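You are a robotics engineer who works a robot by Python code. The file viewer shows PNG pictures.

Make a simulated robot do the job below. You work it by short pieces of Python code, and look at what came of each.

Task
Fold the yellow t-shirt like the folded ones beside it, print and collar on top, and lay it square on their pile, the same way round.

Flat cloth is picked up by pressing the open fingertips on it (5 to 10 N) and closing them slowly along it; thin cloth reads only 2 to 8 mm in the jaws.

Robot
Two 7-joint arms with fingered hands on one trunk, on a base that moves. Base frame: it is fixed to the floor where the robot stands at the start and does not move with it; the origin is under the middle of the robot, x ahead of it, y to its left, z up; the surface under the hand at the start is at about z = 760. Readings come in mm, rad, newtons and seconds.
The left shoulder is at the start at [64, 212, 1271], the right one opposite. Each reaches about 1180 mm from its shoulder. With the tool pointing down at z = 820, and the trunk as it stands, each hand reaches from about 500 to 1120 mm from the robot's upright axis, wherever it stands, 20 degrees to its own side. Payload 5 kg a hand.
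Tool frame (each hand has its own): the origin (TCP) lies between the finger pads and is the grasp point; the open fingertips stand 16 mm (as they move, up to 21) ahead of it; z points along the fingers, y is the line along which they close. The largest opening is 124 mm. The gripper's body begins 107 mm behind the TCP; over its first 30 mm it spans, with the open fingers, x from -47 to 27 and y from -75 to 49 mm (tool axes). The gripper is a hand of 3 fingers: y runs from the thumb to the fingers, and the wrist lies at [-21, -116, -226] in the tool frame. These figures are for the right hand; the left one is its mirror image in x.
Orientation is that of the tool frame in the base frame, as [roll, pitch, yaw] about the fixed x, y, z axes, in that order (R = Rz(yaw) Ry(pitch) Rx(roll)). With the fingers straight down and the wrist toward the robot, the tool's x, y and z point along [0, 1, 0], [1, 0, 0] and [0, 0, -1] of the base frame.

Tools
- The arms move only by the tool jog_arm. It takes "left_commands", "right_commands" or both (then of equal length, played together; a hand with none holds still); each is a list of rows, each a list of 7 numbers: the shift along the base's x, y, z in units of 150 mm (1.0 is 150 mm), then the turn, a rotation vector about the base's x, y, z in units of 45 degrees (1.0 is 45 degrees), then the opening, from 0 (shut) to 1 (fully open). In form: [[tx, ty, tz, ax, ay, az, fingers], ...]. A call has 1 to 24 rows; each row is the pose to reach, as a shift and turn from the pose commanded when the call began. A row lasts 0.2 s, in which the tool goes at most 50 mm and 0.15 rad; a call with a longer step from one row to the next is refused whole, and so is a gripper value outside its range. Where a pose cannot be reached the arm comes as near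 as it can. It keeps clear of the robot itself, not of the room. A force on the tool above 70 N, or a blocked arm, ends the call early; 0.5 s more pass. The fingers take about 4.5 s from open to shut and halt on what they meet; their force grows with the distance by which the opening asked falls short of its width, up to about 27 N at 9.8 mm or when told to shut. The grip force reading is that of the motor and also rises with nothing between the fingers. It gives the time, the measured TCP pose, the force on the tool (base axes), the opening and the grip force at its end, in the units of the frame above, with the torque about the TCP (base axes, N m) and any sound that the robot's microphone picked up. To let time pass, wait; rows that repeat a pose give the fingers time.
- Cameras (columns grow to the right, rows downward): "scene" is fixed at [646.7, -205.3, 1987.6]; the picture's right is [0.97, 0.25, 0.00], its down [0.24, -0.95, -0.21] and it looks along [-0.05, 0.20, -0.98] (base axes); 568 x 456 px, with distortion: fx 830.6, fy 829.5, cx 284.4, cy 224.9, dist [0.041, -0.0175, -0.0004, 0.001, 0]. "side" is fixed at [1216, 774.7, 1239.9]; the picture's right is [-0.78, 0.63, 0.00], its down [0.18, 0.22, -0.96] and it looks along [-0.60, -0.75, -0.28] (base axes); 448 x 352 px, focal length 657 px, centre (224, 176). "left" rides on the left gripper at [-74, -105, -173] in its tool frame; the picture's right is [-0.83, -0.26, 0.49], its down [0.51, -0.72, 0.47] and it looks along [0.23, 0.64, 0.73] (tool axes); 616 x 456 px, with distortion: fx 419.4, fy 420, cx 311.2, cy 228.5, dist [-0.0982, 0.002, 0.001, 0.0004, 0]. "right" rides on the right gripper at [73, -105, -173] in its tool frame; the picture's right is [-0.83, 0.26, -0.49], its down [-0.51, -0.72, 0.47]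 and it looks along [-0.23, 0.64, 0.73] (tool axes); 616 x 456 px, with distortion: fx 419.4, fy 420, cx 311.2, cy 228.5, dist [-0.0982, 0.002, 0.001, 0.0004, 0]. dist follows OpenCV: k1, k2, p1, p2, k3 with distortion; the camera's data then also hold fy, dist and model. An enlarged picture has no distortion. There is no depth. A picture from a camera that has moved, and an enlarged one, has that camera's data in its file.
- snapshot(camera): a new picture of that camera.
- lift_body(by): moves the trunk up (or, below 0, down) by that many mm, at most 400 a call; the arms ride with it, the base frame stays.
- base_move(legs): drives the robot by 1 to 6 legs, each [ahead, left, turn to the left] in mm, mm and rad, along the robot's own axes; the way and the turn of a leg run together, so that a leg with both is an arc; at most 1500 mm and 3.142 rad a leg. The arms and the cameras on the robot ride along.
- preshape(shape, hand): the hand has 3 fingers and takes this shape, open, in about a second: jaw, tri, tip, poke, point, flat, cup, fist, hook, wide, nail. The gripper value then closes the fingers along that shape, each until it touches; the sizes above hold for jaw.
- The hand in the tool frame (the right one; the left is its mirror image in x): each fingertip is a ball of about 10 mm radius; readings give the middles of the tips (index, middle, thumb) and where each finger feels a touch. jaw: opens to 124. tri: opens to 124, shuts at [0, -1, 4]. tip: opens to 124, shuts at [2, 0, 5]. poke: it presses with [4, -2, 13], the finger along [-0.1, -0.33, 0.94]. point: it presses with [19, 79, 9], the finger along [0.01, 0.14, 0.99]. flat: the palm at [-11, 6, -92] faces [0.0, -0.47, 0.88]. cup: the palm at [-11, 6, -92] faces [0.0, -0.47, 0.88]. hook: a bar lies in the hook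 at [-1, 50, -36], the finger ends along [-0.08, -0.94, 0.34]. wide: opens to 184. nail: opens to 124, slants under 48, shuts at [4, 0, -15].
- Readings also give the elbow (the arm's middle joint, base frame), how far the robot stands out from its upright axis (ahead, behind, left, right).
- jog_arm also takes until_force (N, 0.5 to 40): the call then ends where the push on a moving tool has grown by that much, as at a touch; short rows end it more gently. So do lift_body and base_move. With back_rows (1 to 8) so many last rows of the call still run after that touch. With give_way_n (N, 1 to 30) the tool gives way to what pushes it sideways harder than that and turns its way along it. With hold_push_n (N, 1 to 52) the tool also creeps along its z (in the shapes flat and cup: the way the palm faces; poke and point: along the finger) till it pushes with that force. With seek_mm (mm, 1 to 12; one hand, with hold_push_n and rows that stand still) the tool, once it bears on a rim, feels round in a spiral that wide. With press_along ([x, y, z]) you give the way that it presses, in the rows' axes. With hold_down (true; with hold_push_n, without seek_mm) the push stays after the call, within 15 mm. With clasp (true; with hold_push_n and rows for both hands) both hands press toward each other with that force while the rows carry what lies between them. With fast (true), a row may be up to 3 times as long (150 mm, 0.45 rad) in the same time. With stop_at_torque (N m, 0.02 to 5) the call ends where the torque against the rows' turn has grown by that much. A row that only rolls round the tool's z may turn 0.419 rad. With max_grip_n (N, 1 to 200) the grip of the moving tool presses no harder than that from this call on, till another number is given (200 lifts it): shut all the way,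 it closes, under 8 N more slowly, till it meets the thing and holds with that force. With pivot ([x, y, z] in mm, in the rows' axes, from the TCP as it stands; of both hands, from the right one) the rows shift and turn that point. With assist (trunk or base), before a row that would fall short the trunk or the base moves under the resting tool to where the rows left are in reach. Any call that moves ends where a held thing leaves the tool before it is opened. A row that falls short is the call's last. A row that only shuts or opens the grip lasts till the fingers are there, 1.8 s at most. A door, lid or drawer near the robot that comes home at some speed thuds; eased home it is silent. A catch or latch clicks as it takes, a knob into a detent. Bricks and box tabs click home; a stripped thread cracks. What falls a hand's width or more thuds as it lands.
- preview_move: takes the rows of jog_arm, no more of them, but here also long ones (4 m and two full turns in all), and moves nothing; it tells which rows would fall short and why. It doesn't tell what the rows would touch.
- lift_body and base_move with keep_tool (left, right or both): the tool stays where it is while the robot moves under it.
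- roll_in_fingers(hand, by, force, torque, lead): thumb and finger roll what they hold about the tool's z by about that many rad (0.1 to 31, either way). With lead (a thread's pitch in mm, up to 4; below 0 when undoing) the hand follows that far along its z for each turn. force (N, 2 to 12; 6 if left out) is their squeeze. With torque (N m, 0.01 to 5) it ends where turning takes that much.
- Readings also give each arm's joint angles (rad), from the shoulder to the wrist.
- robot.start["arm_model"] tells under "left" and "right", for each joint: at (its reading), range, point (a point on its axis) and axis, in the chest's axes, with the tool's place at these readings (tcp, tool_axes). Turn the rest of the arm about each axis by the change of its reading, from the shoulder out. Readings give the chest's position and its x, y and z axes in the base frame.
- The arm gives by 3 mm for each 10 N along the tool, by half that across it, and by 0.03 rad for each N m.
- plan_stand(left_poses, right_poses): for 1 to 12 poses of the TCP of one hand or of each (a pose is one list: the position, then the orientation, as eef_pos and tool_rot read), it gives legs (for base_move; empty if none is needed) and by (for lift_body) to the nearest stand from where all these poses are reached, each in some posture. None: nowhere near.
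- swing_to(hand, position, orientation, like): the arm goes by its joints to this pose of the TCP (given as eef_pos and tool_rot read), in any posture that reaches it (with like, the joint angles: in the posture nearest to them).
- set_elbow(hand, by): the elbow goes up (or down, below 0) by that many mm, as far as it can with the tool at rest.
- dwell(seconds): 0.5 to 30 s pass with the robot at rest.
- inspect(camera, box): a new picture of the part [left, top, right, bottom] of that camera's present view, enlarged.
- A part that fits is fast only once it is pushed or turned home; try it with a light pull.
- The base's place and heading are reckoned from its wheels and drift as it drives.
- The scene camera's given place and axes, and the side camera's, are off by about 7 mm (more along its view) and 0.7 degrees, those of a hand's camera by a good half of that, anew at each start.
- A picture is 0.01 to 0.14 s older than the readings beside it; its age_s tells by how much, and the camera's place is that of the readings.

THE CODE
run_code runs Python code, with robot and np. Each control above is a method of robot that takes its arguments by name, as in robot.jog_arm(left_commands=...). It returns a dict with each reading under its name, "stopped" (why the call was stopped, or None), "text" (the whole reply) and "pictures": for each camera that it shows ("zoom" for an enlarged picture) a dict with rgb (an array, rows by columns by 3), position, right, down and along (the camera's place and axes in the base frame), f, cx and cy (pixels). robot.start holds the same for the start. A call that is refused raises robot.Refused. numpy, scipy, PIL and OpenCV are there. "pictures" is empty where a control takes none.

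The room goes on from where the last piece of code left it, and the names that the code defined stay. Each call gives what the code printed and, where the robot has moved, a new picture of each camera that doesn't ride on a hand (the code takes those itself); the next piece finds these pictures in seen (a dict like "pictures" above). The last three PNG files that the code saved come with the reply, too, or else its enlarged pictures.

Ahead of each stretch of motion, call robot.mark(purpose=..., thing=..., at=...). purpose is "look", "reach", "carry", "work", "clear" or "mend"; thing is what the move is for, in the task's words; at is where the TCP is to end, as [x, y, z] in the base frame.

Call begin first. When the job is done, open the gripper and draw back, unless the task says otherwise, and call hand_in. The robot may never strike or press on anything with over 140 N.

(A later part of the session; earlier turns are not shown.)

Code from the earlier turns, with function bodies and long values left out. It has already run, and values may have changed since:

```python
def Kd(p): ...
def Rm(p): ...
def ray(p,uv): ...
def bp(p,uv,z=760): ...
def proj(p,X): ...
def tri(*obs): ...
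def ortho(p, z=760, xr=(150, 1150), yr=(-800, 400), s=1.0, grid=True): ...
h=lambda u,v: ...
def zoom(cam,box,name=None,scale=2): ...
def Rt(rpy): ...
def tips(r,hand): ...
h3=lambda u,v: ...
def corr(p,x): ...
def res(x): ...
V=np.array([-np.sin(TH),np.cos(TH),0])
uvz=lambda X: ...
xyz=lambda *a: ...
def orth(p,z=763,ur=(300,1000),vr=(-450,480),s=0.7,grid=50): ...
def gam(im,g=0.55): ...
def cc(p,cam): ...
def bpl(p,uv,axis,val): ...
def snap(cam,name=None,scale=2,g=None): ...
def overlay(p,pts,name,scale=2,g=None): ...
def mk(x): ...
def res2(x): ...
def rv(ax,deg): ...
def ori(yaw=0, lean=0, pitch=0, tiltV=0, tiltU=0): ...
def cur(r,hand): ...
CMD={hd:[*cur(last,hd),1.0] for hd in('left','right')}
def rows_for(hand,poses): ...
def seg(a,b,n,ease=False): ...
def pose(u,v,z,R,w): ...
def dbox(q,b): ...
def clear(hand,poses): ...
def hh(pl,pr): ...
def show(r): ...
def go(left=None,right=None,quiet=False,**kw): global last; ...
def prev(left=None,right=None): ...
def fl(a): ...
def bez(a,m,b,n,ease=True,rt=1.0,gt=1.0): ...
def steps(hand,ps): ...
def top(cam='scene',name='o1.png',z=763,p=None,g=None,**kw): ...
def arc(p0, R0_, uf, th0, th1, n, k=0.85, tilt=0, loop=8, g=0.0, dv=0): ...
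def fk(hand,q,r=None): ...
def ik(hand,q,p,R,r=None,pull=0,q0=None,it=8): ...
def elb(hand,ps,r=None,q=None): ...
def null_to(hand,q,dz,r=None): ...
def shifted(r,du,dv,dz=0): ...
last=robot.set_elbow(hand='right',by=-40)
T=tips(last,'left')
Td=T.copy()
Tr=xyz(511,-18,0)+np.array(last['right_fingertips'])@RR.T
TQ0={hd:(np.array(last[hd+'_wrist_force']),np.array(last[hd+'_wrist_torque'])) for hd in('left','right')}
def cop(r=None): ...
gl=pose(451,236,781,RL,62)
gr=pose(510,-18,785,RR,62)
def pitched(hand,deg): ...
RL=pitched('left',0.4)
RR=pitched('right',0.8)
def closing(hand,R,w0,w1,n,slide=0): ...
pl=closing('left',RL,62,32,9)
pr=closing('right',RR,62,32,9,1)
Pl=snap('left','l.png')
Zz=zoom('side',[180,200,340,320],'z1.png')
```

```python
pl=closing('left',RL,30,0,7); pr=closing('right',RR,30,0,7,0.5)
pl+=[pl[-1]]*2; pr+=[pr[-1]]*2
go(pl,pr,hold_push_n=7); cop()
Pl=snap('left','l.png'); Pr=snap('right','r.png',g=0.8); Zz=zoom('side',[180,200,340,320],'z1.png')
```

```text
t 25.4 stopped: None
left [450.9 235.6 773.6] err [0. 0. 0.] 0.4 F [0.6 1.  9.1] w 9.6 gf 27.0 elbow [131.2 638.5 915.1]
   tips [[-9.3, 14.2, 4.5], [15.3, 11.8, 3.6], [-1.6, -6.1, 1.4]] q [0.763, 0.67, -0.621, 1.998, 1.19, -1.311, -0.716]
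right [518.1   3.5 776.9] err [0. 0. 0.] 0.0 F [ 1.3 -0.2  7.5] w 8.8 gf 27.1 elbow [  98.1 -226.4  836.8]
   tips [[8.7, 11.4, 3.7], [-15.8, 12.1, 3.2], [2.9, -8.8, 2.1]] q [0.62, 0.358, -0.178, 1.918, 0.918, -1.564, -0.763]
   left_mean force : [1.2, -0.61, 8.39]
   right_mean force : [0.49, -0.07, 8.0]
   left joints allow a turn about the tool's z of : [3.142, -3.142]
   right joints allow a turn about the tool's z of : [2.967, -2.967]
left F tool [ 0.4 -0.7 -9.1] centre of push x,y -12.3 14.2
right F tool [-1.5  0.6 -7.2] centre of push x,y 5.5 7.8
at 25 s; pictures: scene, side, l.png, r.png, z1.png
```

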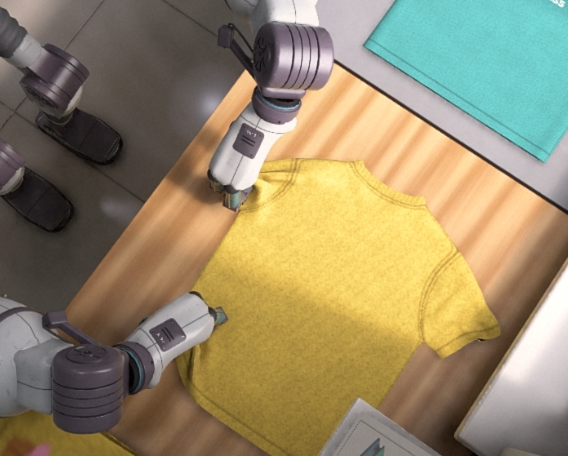

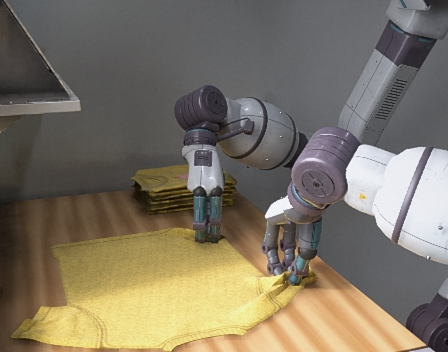

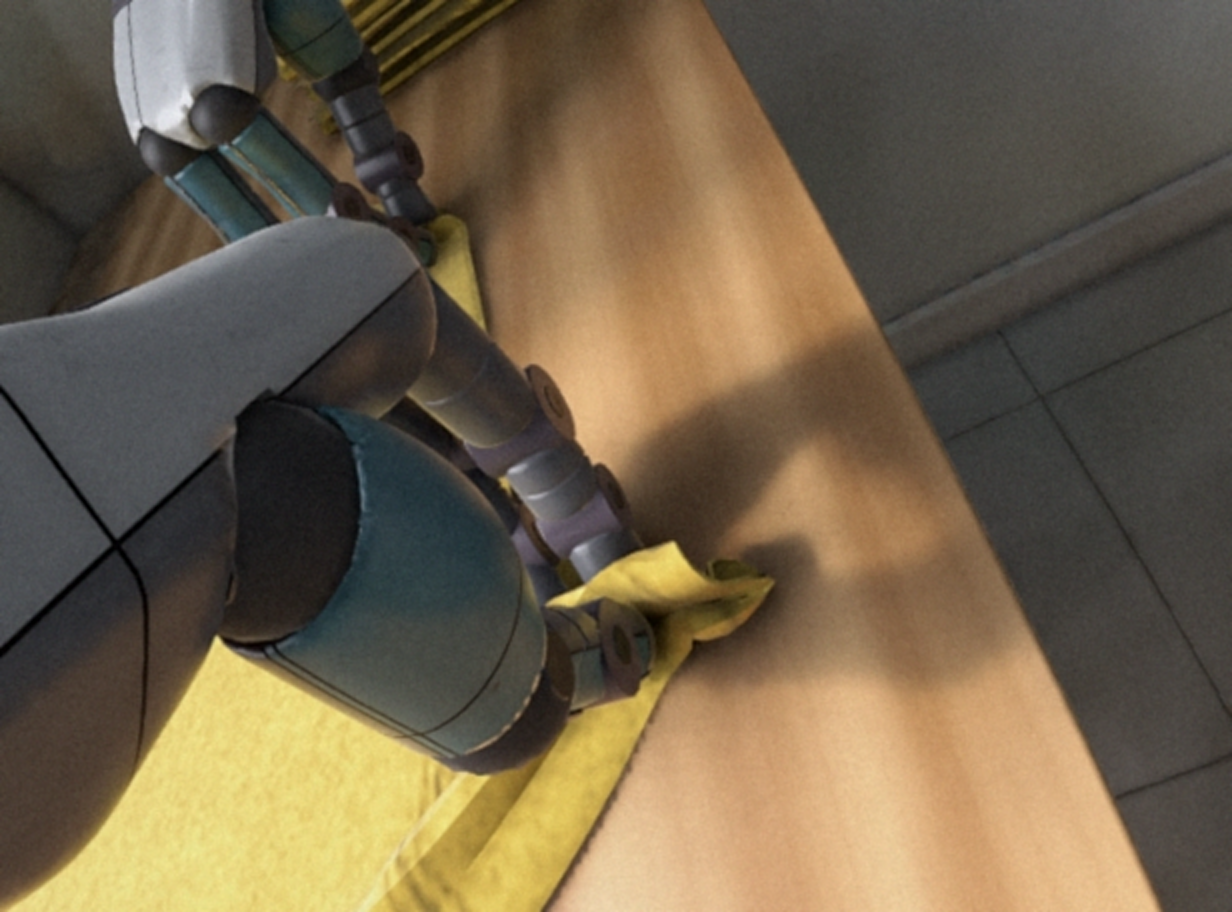

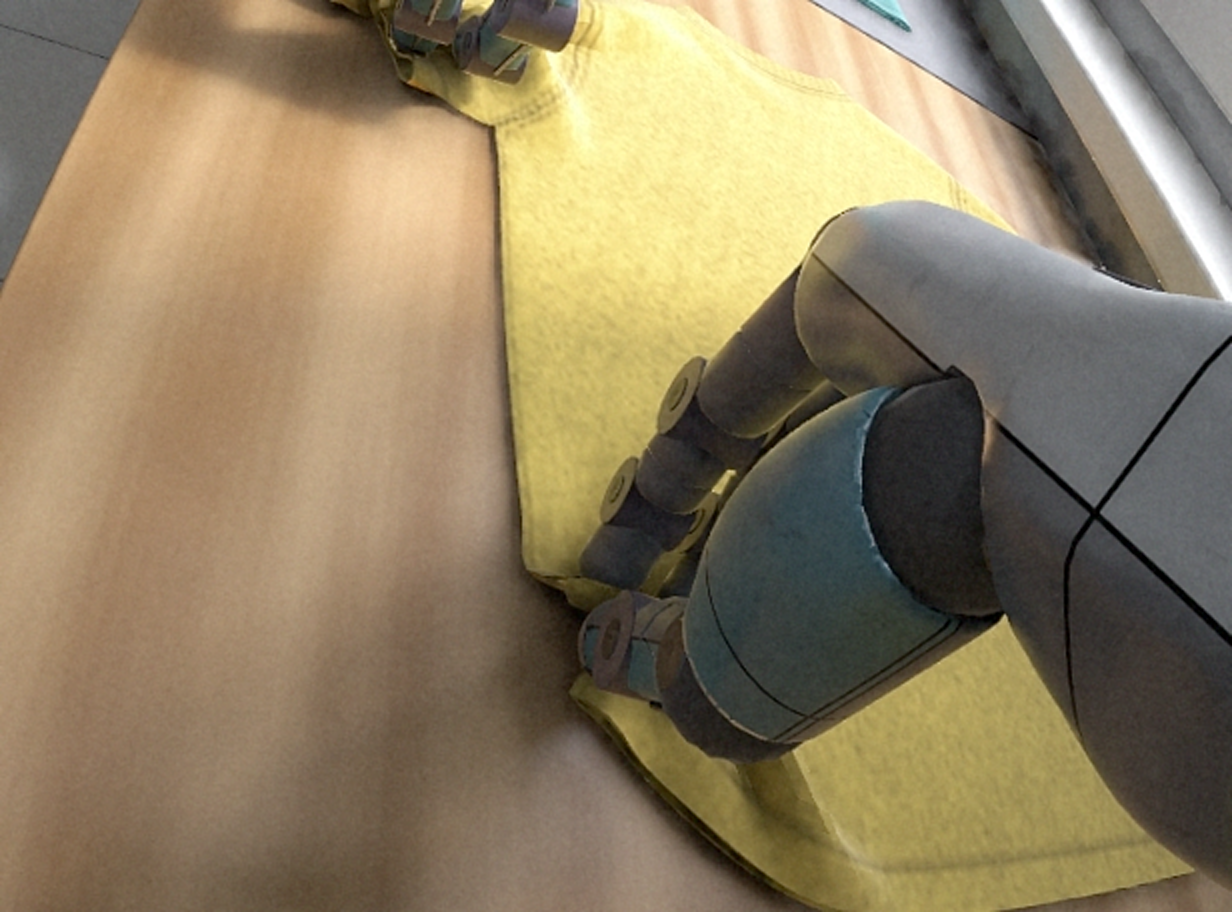

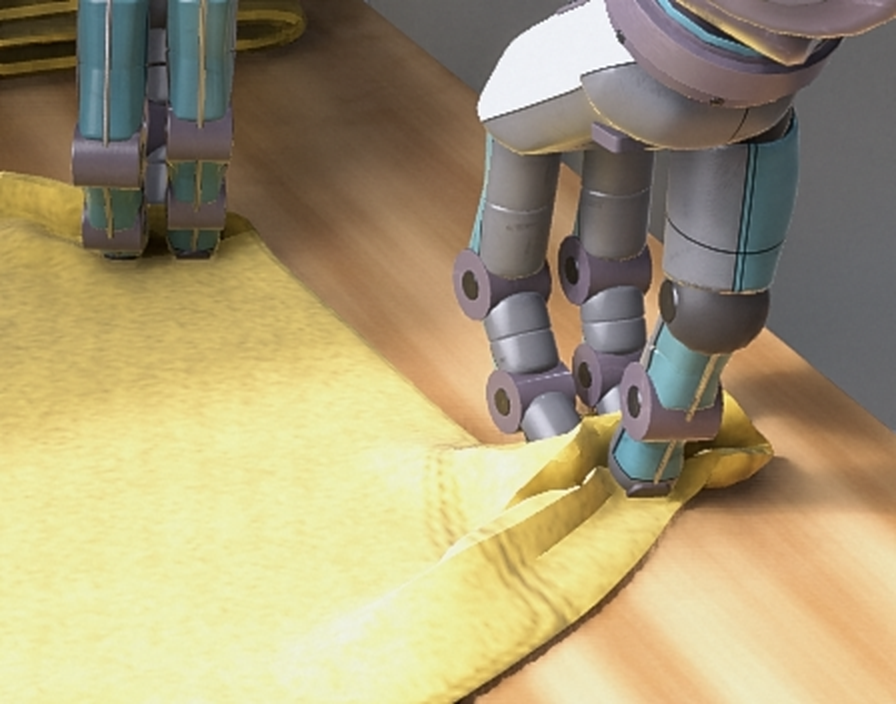

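```python
robot.mark(purpose='work',thing='yellow t-shirt: draw it out from under the shelf',at=fl(CMD['right'][0]+xyz(-95,0,18)))
pl=bez(CMD['left'],CMD['left'][0]+xyz(-15,0,20),(CMD['left'][0]+xyz(-95,0,22),RL,0),10)
pr=bez(CMD['right'],CMD['right'][0]+xyz(-15,0,17),(CMD['right'][0]+xyz(-95,0,18),RR,0),10)
E,Q,W=elb('right',pr); print(E[-1],Q[-1])
if E[:,1].min()>-275:
    go(pl,pr)
    top('scene','o1.png',ur=(300,900),vr=(-150,450),s=0.5); Pr=snap('right','r.png',g=0.8); Zz=zoom('side',[180,190,380,340],'z1.png')
```

```text
[  19.9 -245.3  829.3] [ 0.4  0.4 -0.1  2.2  0.9 -1.6 -0.7]
t 28.0 stopped: None
left [356.  236.1 792.1] err [ 0.2  0.5 -3.5] 0.3 F [ 0.4 -0.9 -0.2] w 7.6 gf 27.3 elbow [ 76.  676.5 927.1]
   tips [[-10.3, 14.5, 4.0], [16.2, 11.6, 3.2], [-1.6, -6.1, 1.4]] q [0.625, 0.77, -0.606, 2.239, 1.131, -1.285, -0.59]
right [422.9   3.8 791.9] err [-0.2  0.3 -3. ] 0.2 F [-0.3  0.6  0.5] w 3.2 gf 26.6 elbow [  19.5 -247.1  830.2]
   tips [[8.5, 10.7, 4.2], [-14.9, 10.2, 4.2], [2.4, -9.9, 1.9]] q [0.443, 0.401, -0.138, 2.162, 0.922, -1.587, -0.686]
   left joints allow a turn about the tool's z of : [3.84, -2.443]
   right joints allow a turn about the tool's z of : [1.396, -3.316]
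at 30 s; pictures: scene, side, o1.png, r.png, z1.png
```

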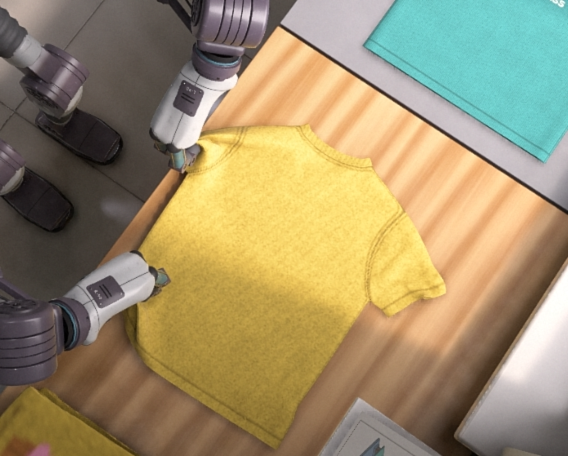

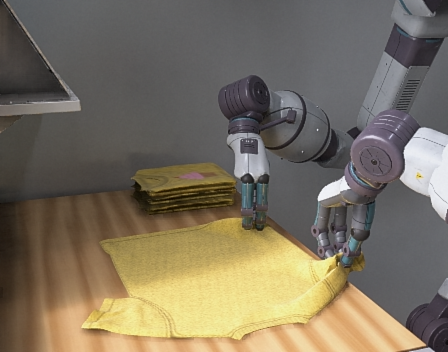

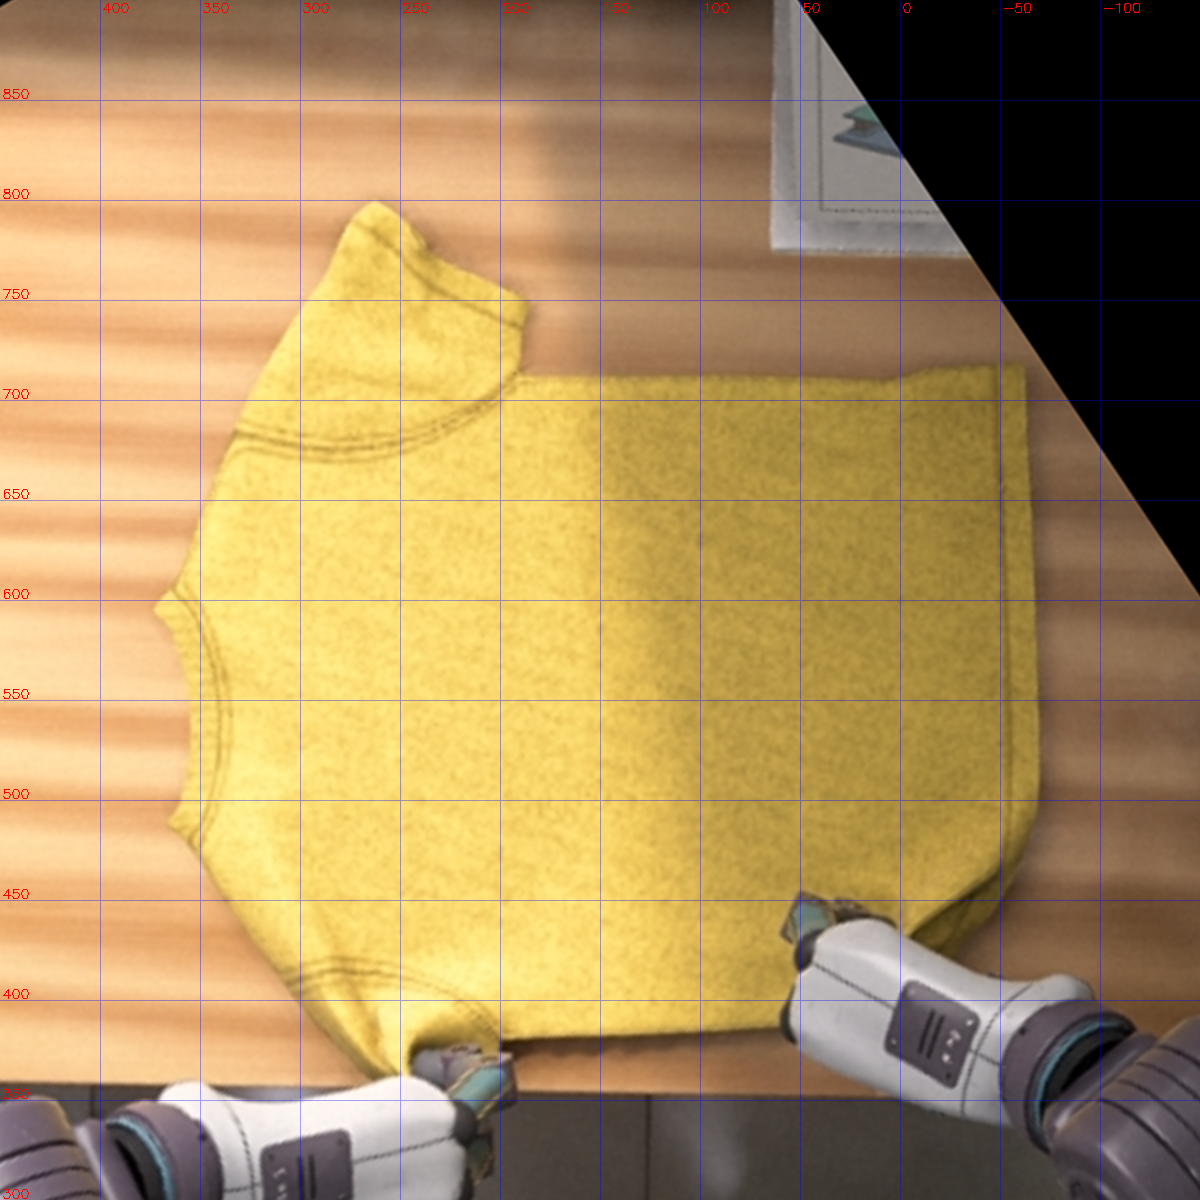

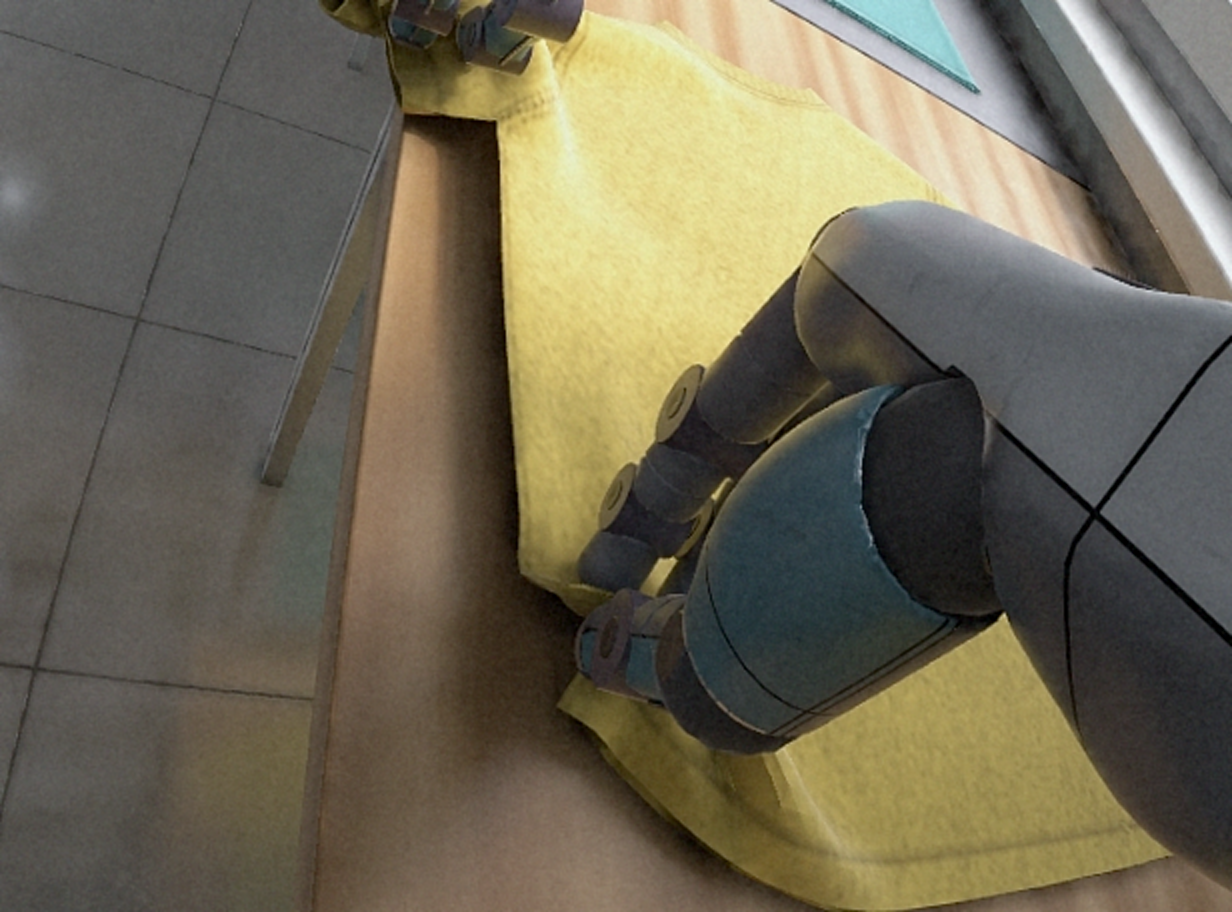

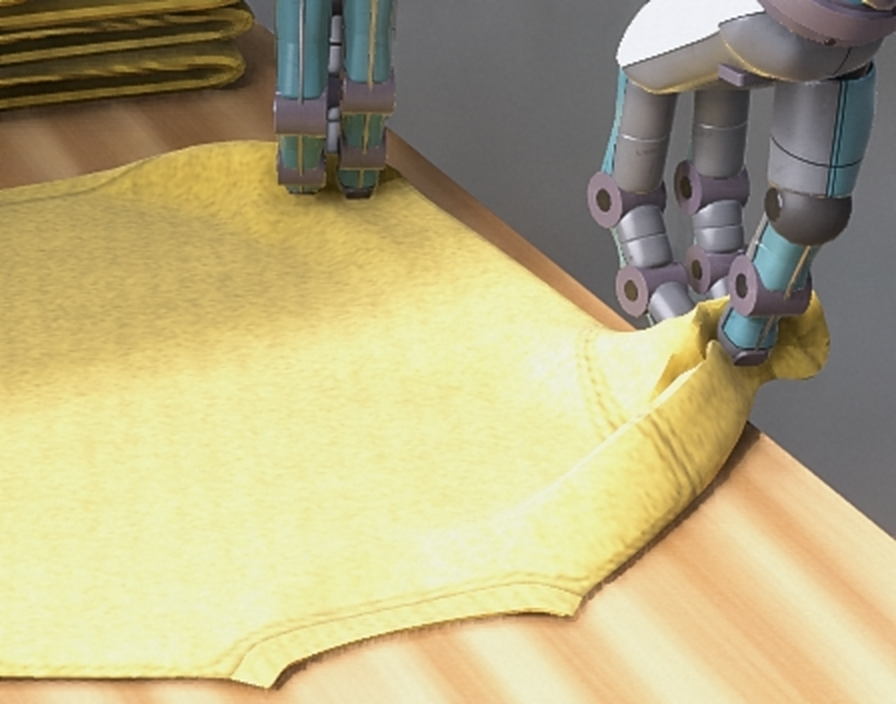

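```python
pL0,pR0=uvz(CMD['left'][0]),uvz(CMD['right'][0])
def path(hand,R0_,keys,ns,g=0.0):
    # keys: (u,v,z,roll-over angle) of the TCP; smooth spline through them
    from scipy.interpolate import PchipInterpolator
    K=np.array(keys,float); t=np.r_[0,np.cumsum(ns)]; f=PchipInterpolator(t,K)
    return [(xyz(k[:3]),rv(V,k[3])@R0_,g) for k in f(np.arange(1,t[-1]+1))]
kl=[(*pL0,0),(385,236,845,18),(455,236,880,40),(530,236,850,60),(562,236,805,68)]
kr=[(*pR0,0),(435,4,818,16),(467,4,833,35),(500,4,820,52),(516,4,797,58)]
PL=path('left',RL,kl,[4,4,4,3]); PR=path('right',RR,kr,[4,4,4,3])
def camgap(hand,ps,E,W):
    o=[]
    for (p,R,g),e,w in zip(ps,E,W):
        c=uvz(p+R@np.array([73 if hand=='right' else -74,-105,-173.])); d=(e-w)/np.linalg.norm(e-w); a=max(0,(c-w)@d); o.append(round(np.linalg.norm(c-w-a*d)))
    return o
np.set_printoptions(precision=2)
for hd,ps in(('left',PL),('right',PR)):
    E,Q,W=elb(hd,ps); print(hd,clear(hd,ps),steps(hd,ps),camgap(hd,ps,E,W))
    for i in(3,7,11,14): print('  ',E[i].round(),W[i].round(),Q[i])
np.set_printoptions(precision=1)
prev(PL,PR)
```

```text
left {'sill': 75, 'table': 26} (np.float64(21.7), 0.099) [91, 89, 88, 86, 85, 84, 83, 82, 81, 78, 76, 73, 69, 64, 58]
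   [154. 646. 932.] [ 465.  355. 1055.] [ 0.83  0.69 -0.61  2.06  1.43 -1.54 -0.47]
   [244. 587. 946.] [ 608.  355. 1045.] [ 1.05  0.54 -0.65  1.67  1.69 -1.78 -0.38]
   [314. 507. 967.] [730. 355. 953.] [ 1.2   0.37 -0.72  1.11  1.8  -1.96 -0.44]
   [355. 443. 991.] [774. 355. 879.] [ 1.31  0.23 -0.78  0.69  1.77 -2.04 -0.61]
right {'shelf': 42, 'table': 18} (np.float64(10.2), 0.085) [73, 73, 73, 74, 74, 75, 76, 77, 78, 78, 79, 78, 78, 77, 76]
   [  97. -237.  840.] [ 473. -114. 1040.] [ 0.62  0.38 -0.17  2.02  1.05 -1.82 -0.51]
   [ 177. -211.  862.] [ 575. -114. 1030.] [ 0.8   0.33 -0.2   1.74  1.18 -2.03 -0.37]
   [ 234. -184.  885.] [ 661. -114.  977.] [ 0.94  0.27 -0.24  1.41  1.24 -2.14 -0.32]
   [ 255. -173.  897.] [ 693. -114.  937.] [ 0.99  0.25 -0.27  1.23  1.24 -2.15 -0.35]
every row is in reach
left fingertips at the last pose, as now bent (base frame): [[596.0, 29.0, 807.0], [609.0, 30.0, 784.0], [608.0, 47.0, 803.0]]
right fingertips at the last pose, as now bent (base frame): [[488.0, -149.0, 795.0], [496.0, -163.0, 777.0], [482.0, -171.0, 797.0]]
at 30 s; pictures: scene, side
```

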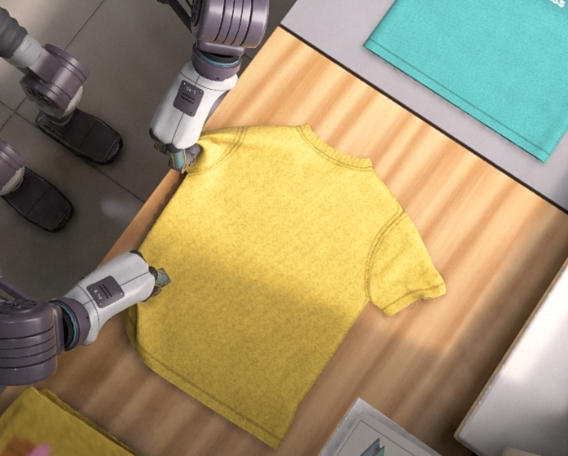

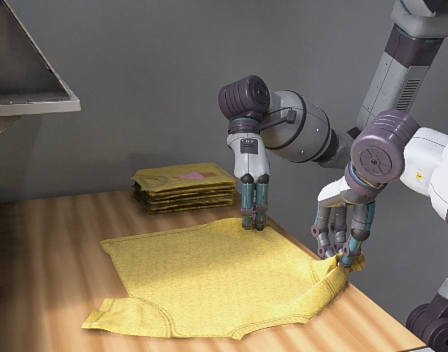

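```python
E,Q,W=elb('right',PR)
for i in(7,11,14):
    o=[]
    for dz in(0,20,40,60,80):
        q=null_to('right',Q[i],dz) if dz else Q[i]; o.append((round(uvz(fk('right',q)[2][3])[1]),round(q[5],2)))
    print(i,o)
robot.mark(purpose='work',thing='yellow t-shirt: fold the near side in',at=fl(PR[-1][0]))
go(PL[:7],PR[:7])
Pl=snap('left','l.png'); Pr=snap('right','r.png',g=0.8); Zz=zoom('side',[150,170,350,330],'z1.png')
```

```text
7 [(-211, np.float64(-2.03)), (-254, np.float64(-1.92)), (-286, np.float64(-1.83)), (-311, np.float64(-1.75)), (-332, np.float64(-1.68))]
11 [(-184, np.float64(-2.14)), (-228, np.float64(-2.02)), (-259, np.float64(-1.93)), (-282, np.float64(-1.85)), (-302, np.float64(-1.78))]
14 [(-173, np.float64(-2.15)), (-217, np.float64(-2.03)), (-245, np.float64(-1.93)), (-266, np.float64(-1.86)), (-284, np.float64(-1.79))]
t 32.0 stopped: None
left [436.  236.1 873.1] err [ 0.2  0.1 -3.4] 0.1 F [-0.1 -0.8 -0.3] w 6.8 gf 27.4 elbow [222.6 603.6 940. ]
   tips [[-9.2, 13.4, 4.5], [16.2, 10.2, 2.5], [-1.6, -6.1, 1.4]] q [1.0, 0.581, -0.634, 1.778, 1.642, -1.723, -0.4]
right [458.1   4.1 828.8] err [-0.1  0.1 -2.7] 0.4 F [0.4 0.6 0.5] w 2.4 gf 27.0 elbow [ 174.  -312.4  909.8]
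   tips [[9.5, 10.2, 5.6], [-15.4, 9.3, 4.1], [2.5, -10.9, 2.8]] q [0.85, 0.574, -0.447, 1.817, 1.368, -1.731, -0.311]
   left joints allow a turn about the tool's z of : [2.443, -3.665]
   right joints allow a turn about the tool's z of : [3.142, -2.793]
at 32 s; pictures: scene, side, l.png, r.png, z1.png
```

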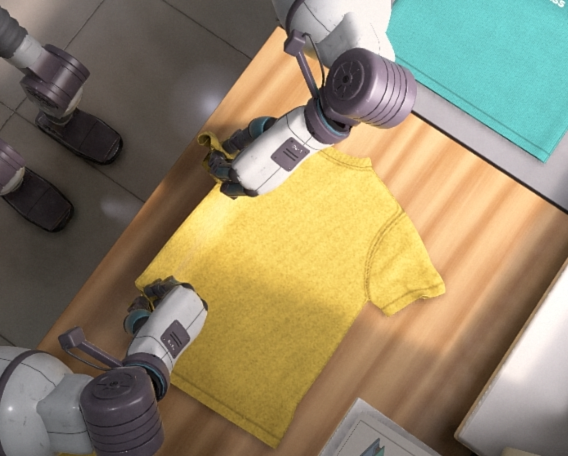

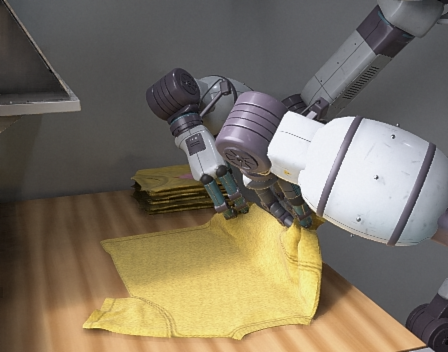

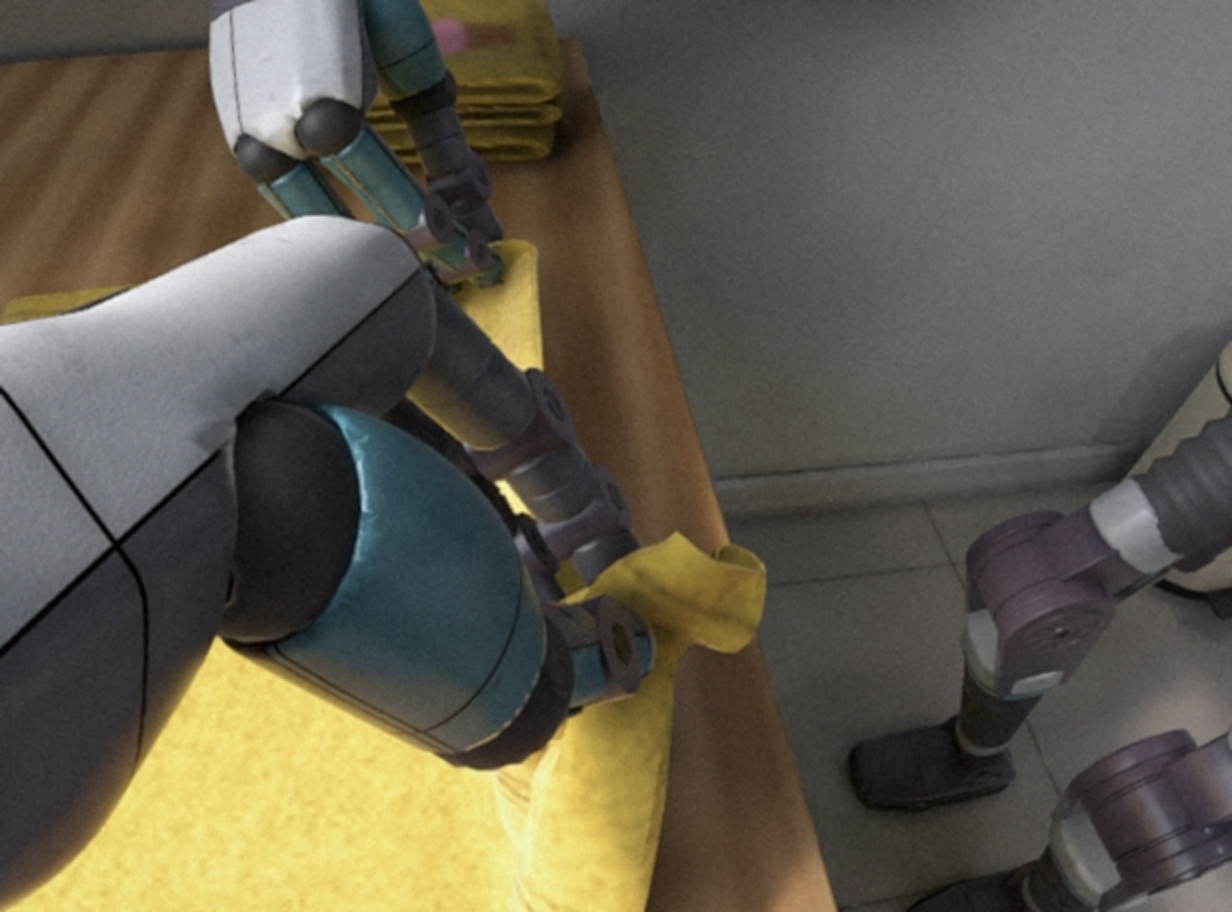

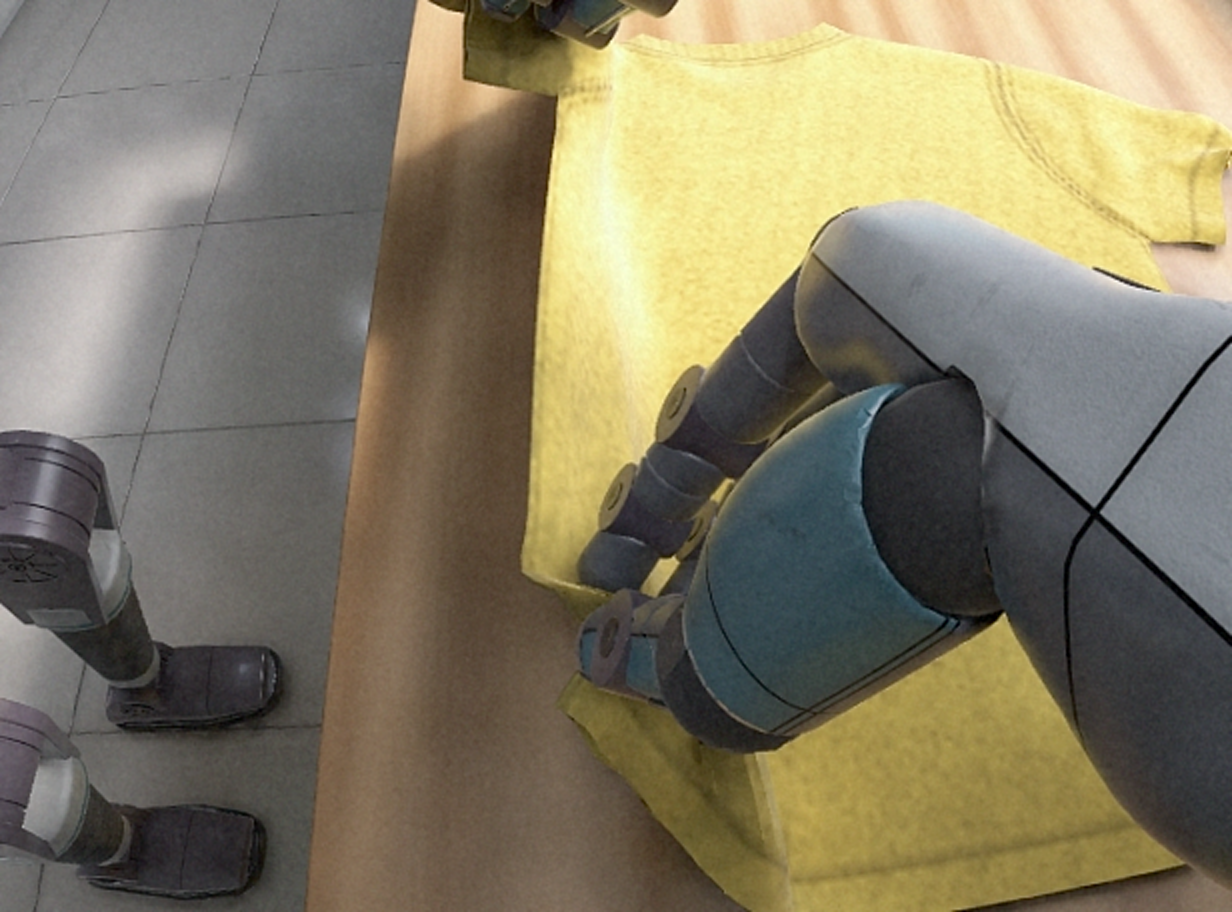

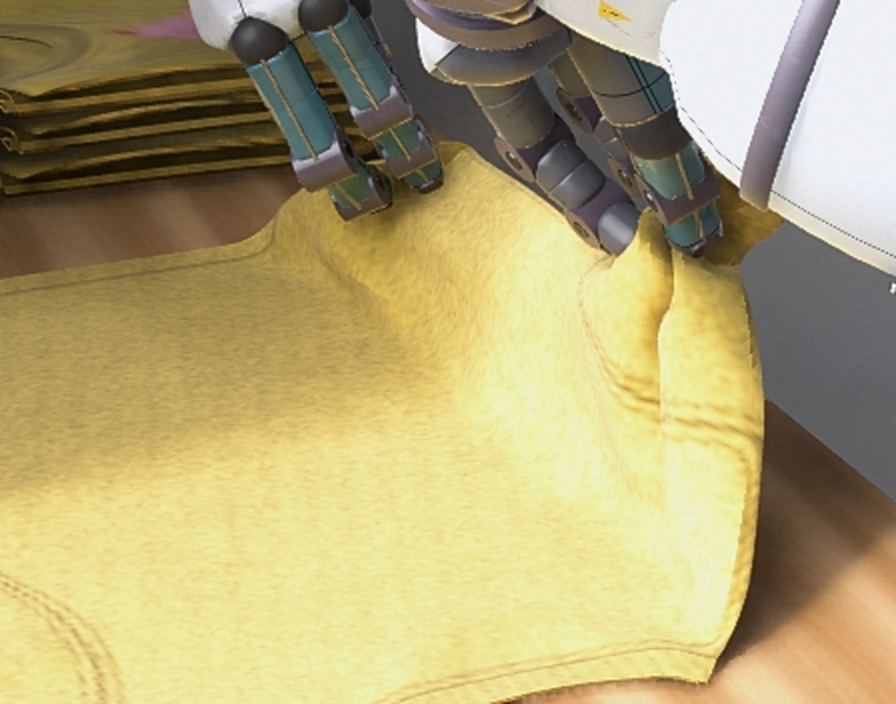

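```python
print(last['stands out'],last['robot x, y, heading'],uvz([last['robot x, y, heading'][0],last['robot x, y, heading'][1],0]))
q=cc(Pl,'left')
print('floor/baseboard',bpl(q,h(730,520),2,0),bpl(q,h(1100,487),2,0))
print('table right edge',bpl(q,h(578,39),2,761),bpl(q,h(10,64),2,761))
Zz=zoom('side',[200,40,340,160],'z1.png'); Zy=zoom('left',[250,0,616,200],'z2.png',1); Zx=zoom('left',[180,0,320,100],'z3.png',1)
```

```text
[730.0, 260.0, 550.0, 550.0] [-35.2, 168.0, -0.334] [-88.  147.4   0. ]
floor/baseboard [  70.2 -387.5    0. ] [-615.4 -364.     0. ]
table right edge [ 343.3 -378.6  761. ] [ 811.7 -388.   761. ]
at 32 s; pictures: z1.png, z2.png, z3.png
```

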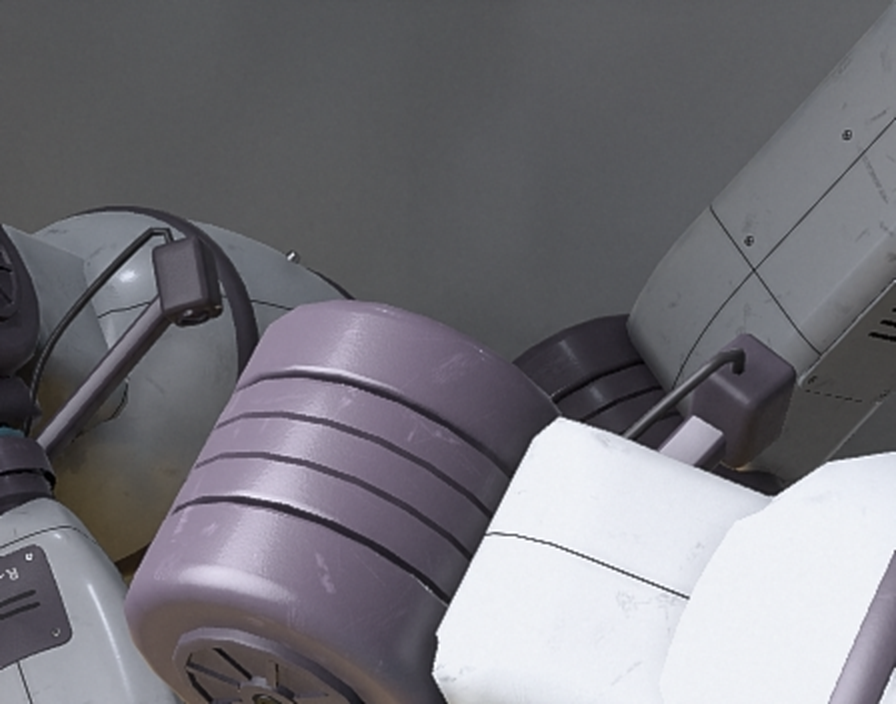

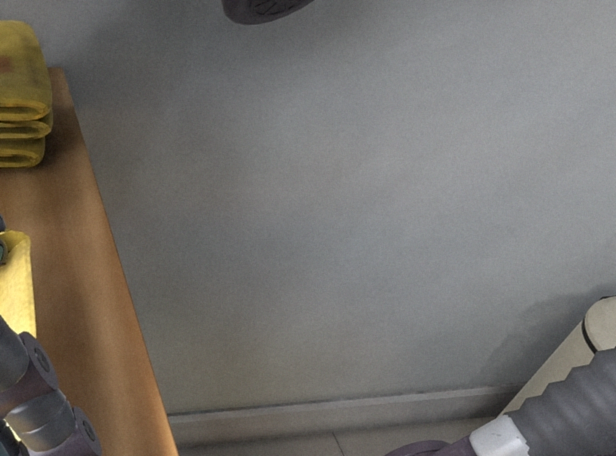

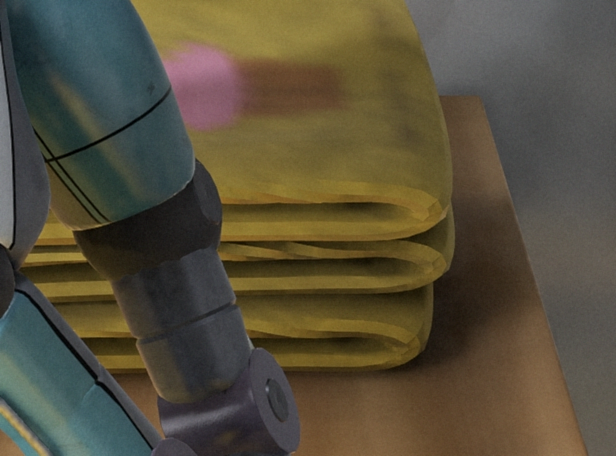

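```python
robot.mark(purpose='work',thing='yellow t-shirt: fold the near side in (elbow clear of the wall)',at=fl(CMD['right'][0]))
last=robot.base_move(legs=[[40,130,0]],keep_tool='both'); show(last); print(last['stands out'],uvz([*last['robot x, y, heading'][:2],0]))
for hd in('left','right'): CMD[hd]=[*cur(last,hd),0.0]
Pr=snap('right','r.png',g=0.8); top('scene','o1.png',ur=(300,900),vr=(-150,450),s=0.5)
```

```text
t 35.9 stopped: None
left [433.4 232.6 872.5] err [-2.4 -3.4 -4. ] 0.3 F [ 0.2 -0.8 -0.3] w 6.8 gf 27.2 elbow [279.7 656.  910.8]
   tips [[-6.1, 14.0, 4.3], [14.8, 10.3, 3.8], [-1.1, -6.3, 1.5]] q [1.007, 0.417, -0.749, 1.848, 1.513, -1.642, -0.222]
right [457.    0.2 828.2] err [-1.2 -3.8 -3.3] 0.2 F [-0.2  0.8 -0.1] w 2.4 gf 26.7 elbow [ 142.  -268.4  945.1]
   tips [[9.5, 10.2, 5.6], [-15.4, 9.3, 4.1], [2.5, -10.9, 2.8]] q [0.698, 0.778, -0.288, 1.85, 1.504, -1.73, -0.464]
[690.0, 260.0, 470.0, 640.0] [-51. 273.   0.]
at 36 s; pictures: scene, side, r.png, o1.png
```

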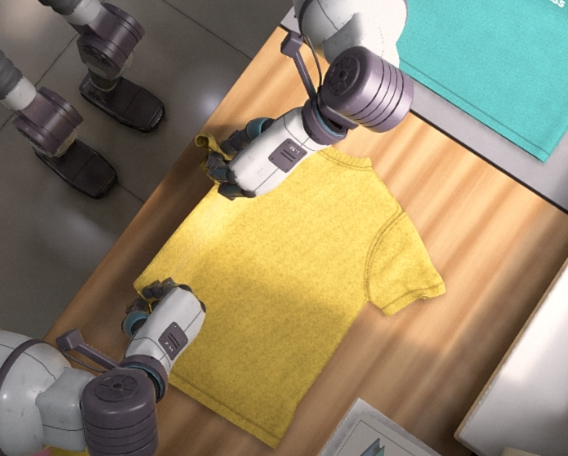

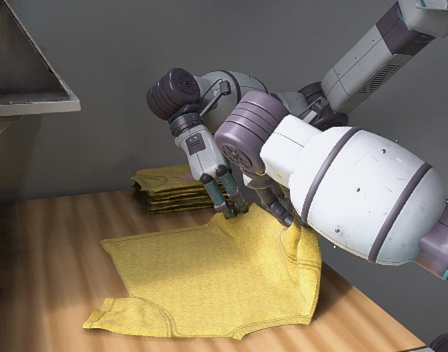

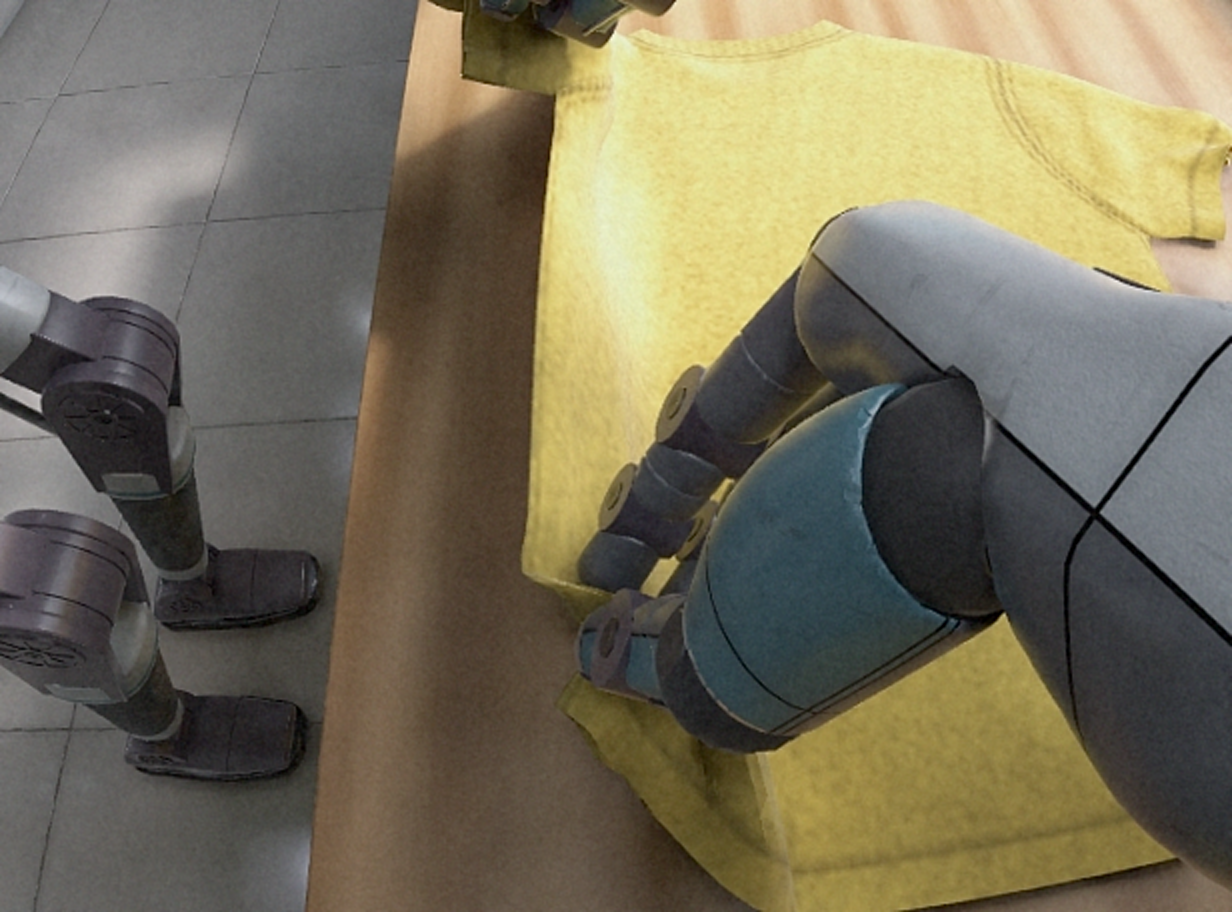

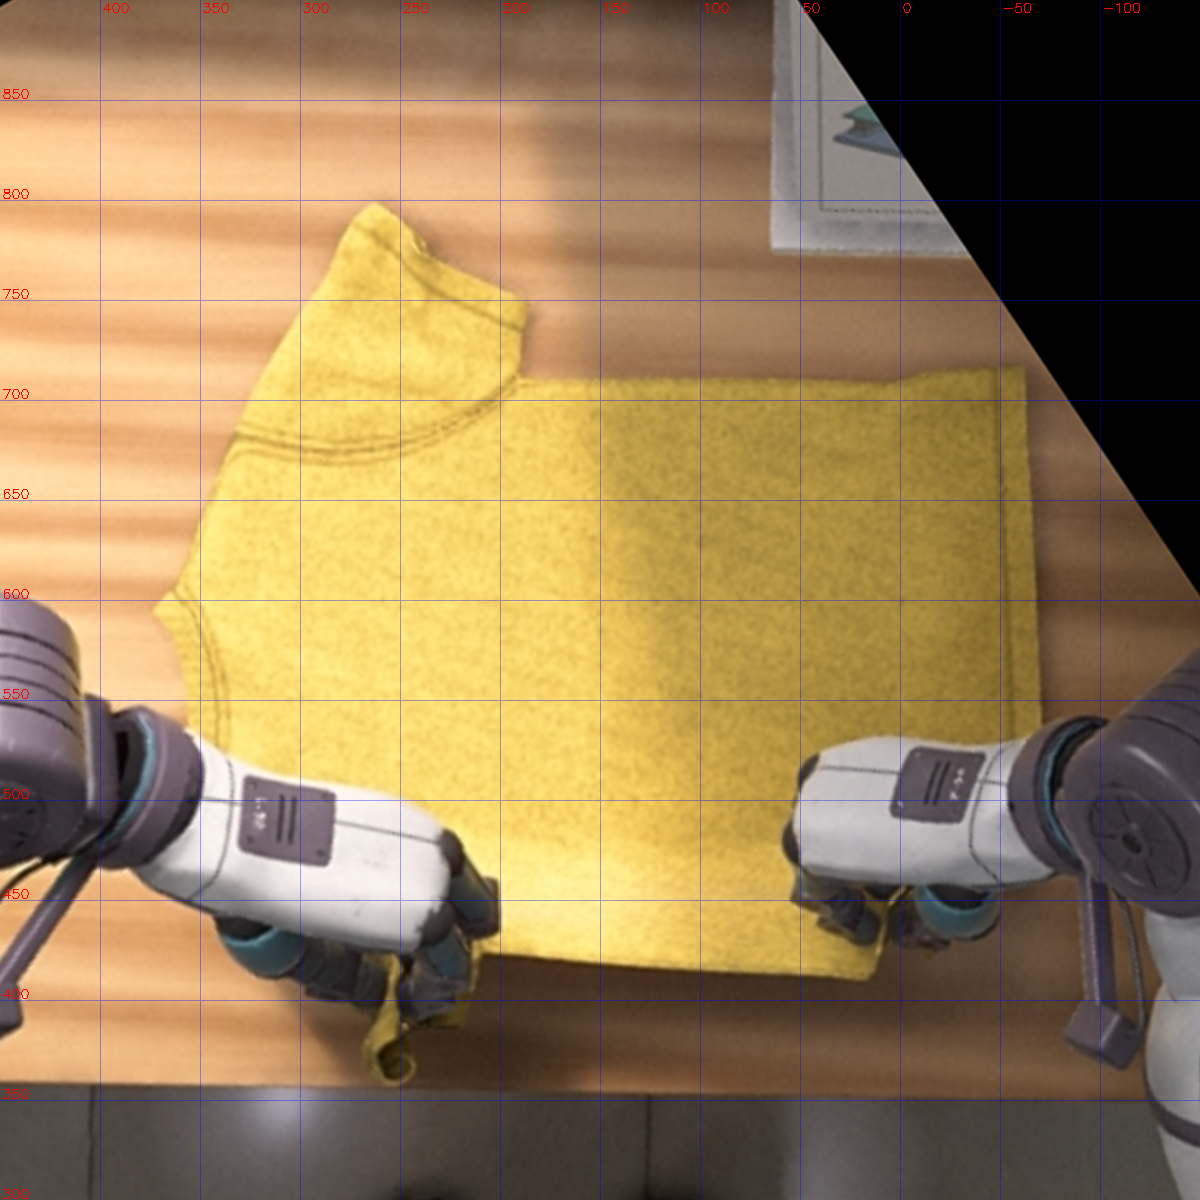

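```python
RLa,RRa=CMD['left'][1].copy(),CMD['right'][1].copy()
kl=[(*uvz(CMD['left'][0]),0),(485,233,872,18),(535,233,842,34)]
kr=[(*uvz(CMD['right'][0]),0),(483,0,829,18),(506,0,815,34)]
PL=path('left',RLa,kl,[4,4]); PR=path('right',RRa,kr,[4,4])
E,Q,W=elb('right',PR)
for i in(3,7):
    o=[]
    for dz in(0,30,60,90,120,150):
        q=null_to('right',Q[i],dz) if dz else Q[i]; o.append((round(uvz(fk('right',q)[2][3])[1]),round(float(q[5]),2)))
    print(i,o)
print(clear('left',PL),clear('right',PR))
txt=robot.preview_move(left_commands=rows_for('left',PL),right_commands=rows_for('right',PR))['text']; print(txt)
if 'every row is in reach' in txt:
    go(PL,PR)
    Pr=snap('right','r.png',g=0.8); top('scene','o1.png',ur=(300,900),vr=(-150,450),s=0.5); Zz=zoom('side',[130,190,330,345],'z1.png')
```

```text
3 [(-232, -1.93), (-260, -1.83), (-281, -1.74), (-297, -1.66), (-310, -1.58), (-318, -1.51)]
7 [(-192, -2.09), (-220, -1.98), (-241, -1.89), (-256, -1.8), (-266, -1.73), (-271, -1.66)]
{'table': 63} {'shelf': 43, 'table': 31}
every row is in reach
left fingertips at the last pose, as now bent (base frame): [[571.0, 34.0, 846.0], [582.0, 37.0, 826.0], [582.0, 52.0, 843.0]]
right fingertips at the last pose, as now bent (base frame): [[477.0, -150.0, 817.0], [484.0, -163.0, 796.0], [471.0, -171.0, 819.0]]
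t 37.9 stopped: None
left [534.5 233.3 841.9] err [-0.5  0.3 -0.1] 0.1 F [-0.5 -1.  -0.1] w 6.8 gf 27.3 elbow [364.8 570.8 956.8]
   tips [[-6.7, 14.6, 5.0], [14.8, 10.3, 3.8], [-0.8, -5.0, 0.5]] q [1.222, 0.241, -0.881, 1.075, 1.916, -1.836, -0.309]
right [505.9   0.9 814.9] err [-0.1  0.9 -0.1] 0.1 F [-0.1  1.2 -0.1] w 0.4 gf 26.5 elbow [ 277.5 -240.8 1006.1]
   tips [[4.4, 10.9, 4.9], [-14.9, 9.2, 4.1], [-1.2, -9.9, 3.3]] q [1.145, 0.738, -0.864, 1.276, 1.895, -1.883, -0.368]
   left joints allow a turn about the tool's z of : [0.698, -2.793]
   right joints allow a turn about the tool's z of : [2.967, -0.698]
at 38 s; pictures: scene, side, r.png, o1.png, z1.png
```

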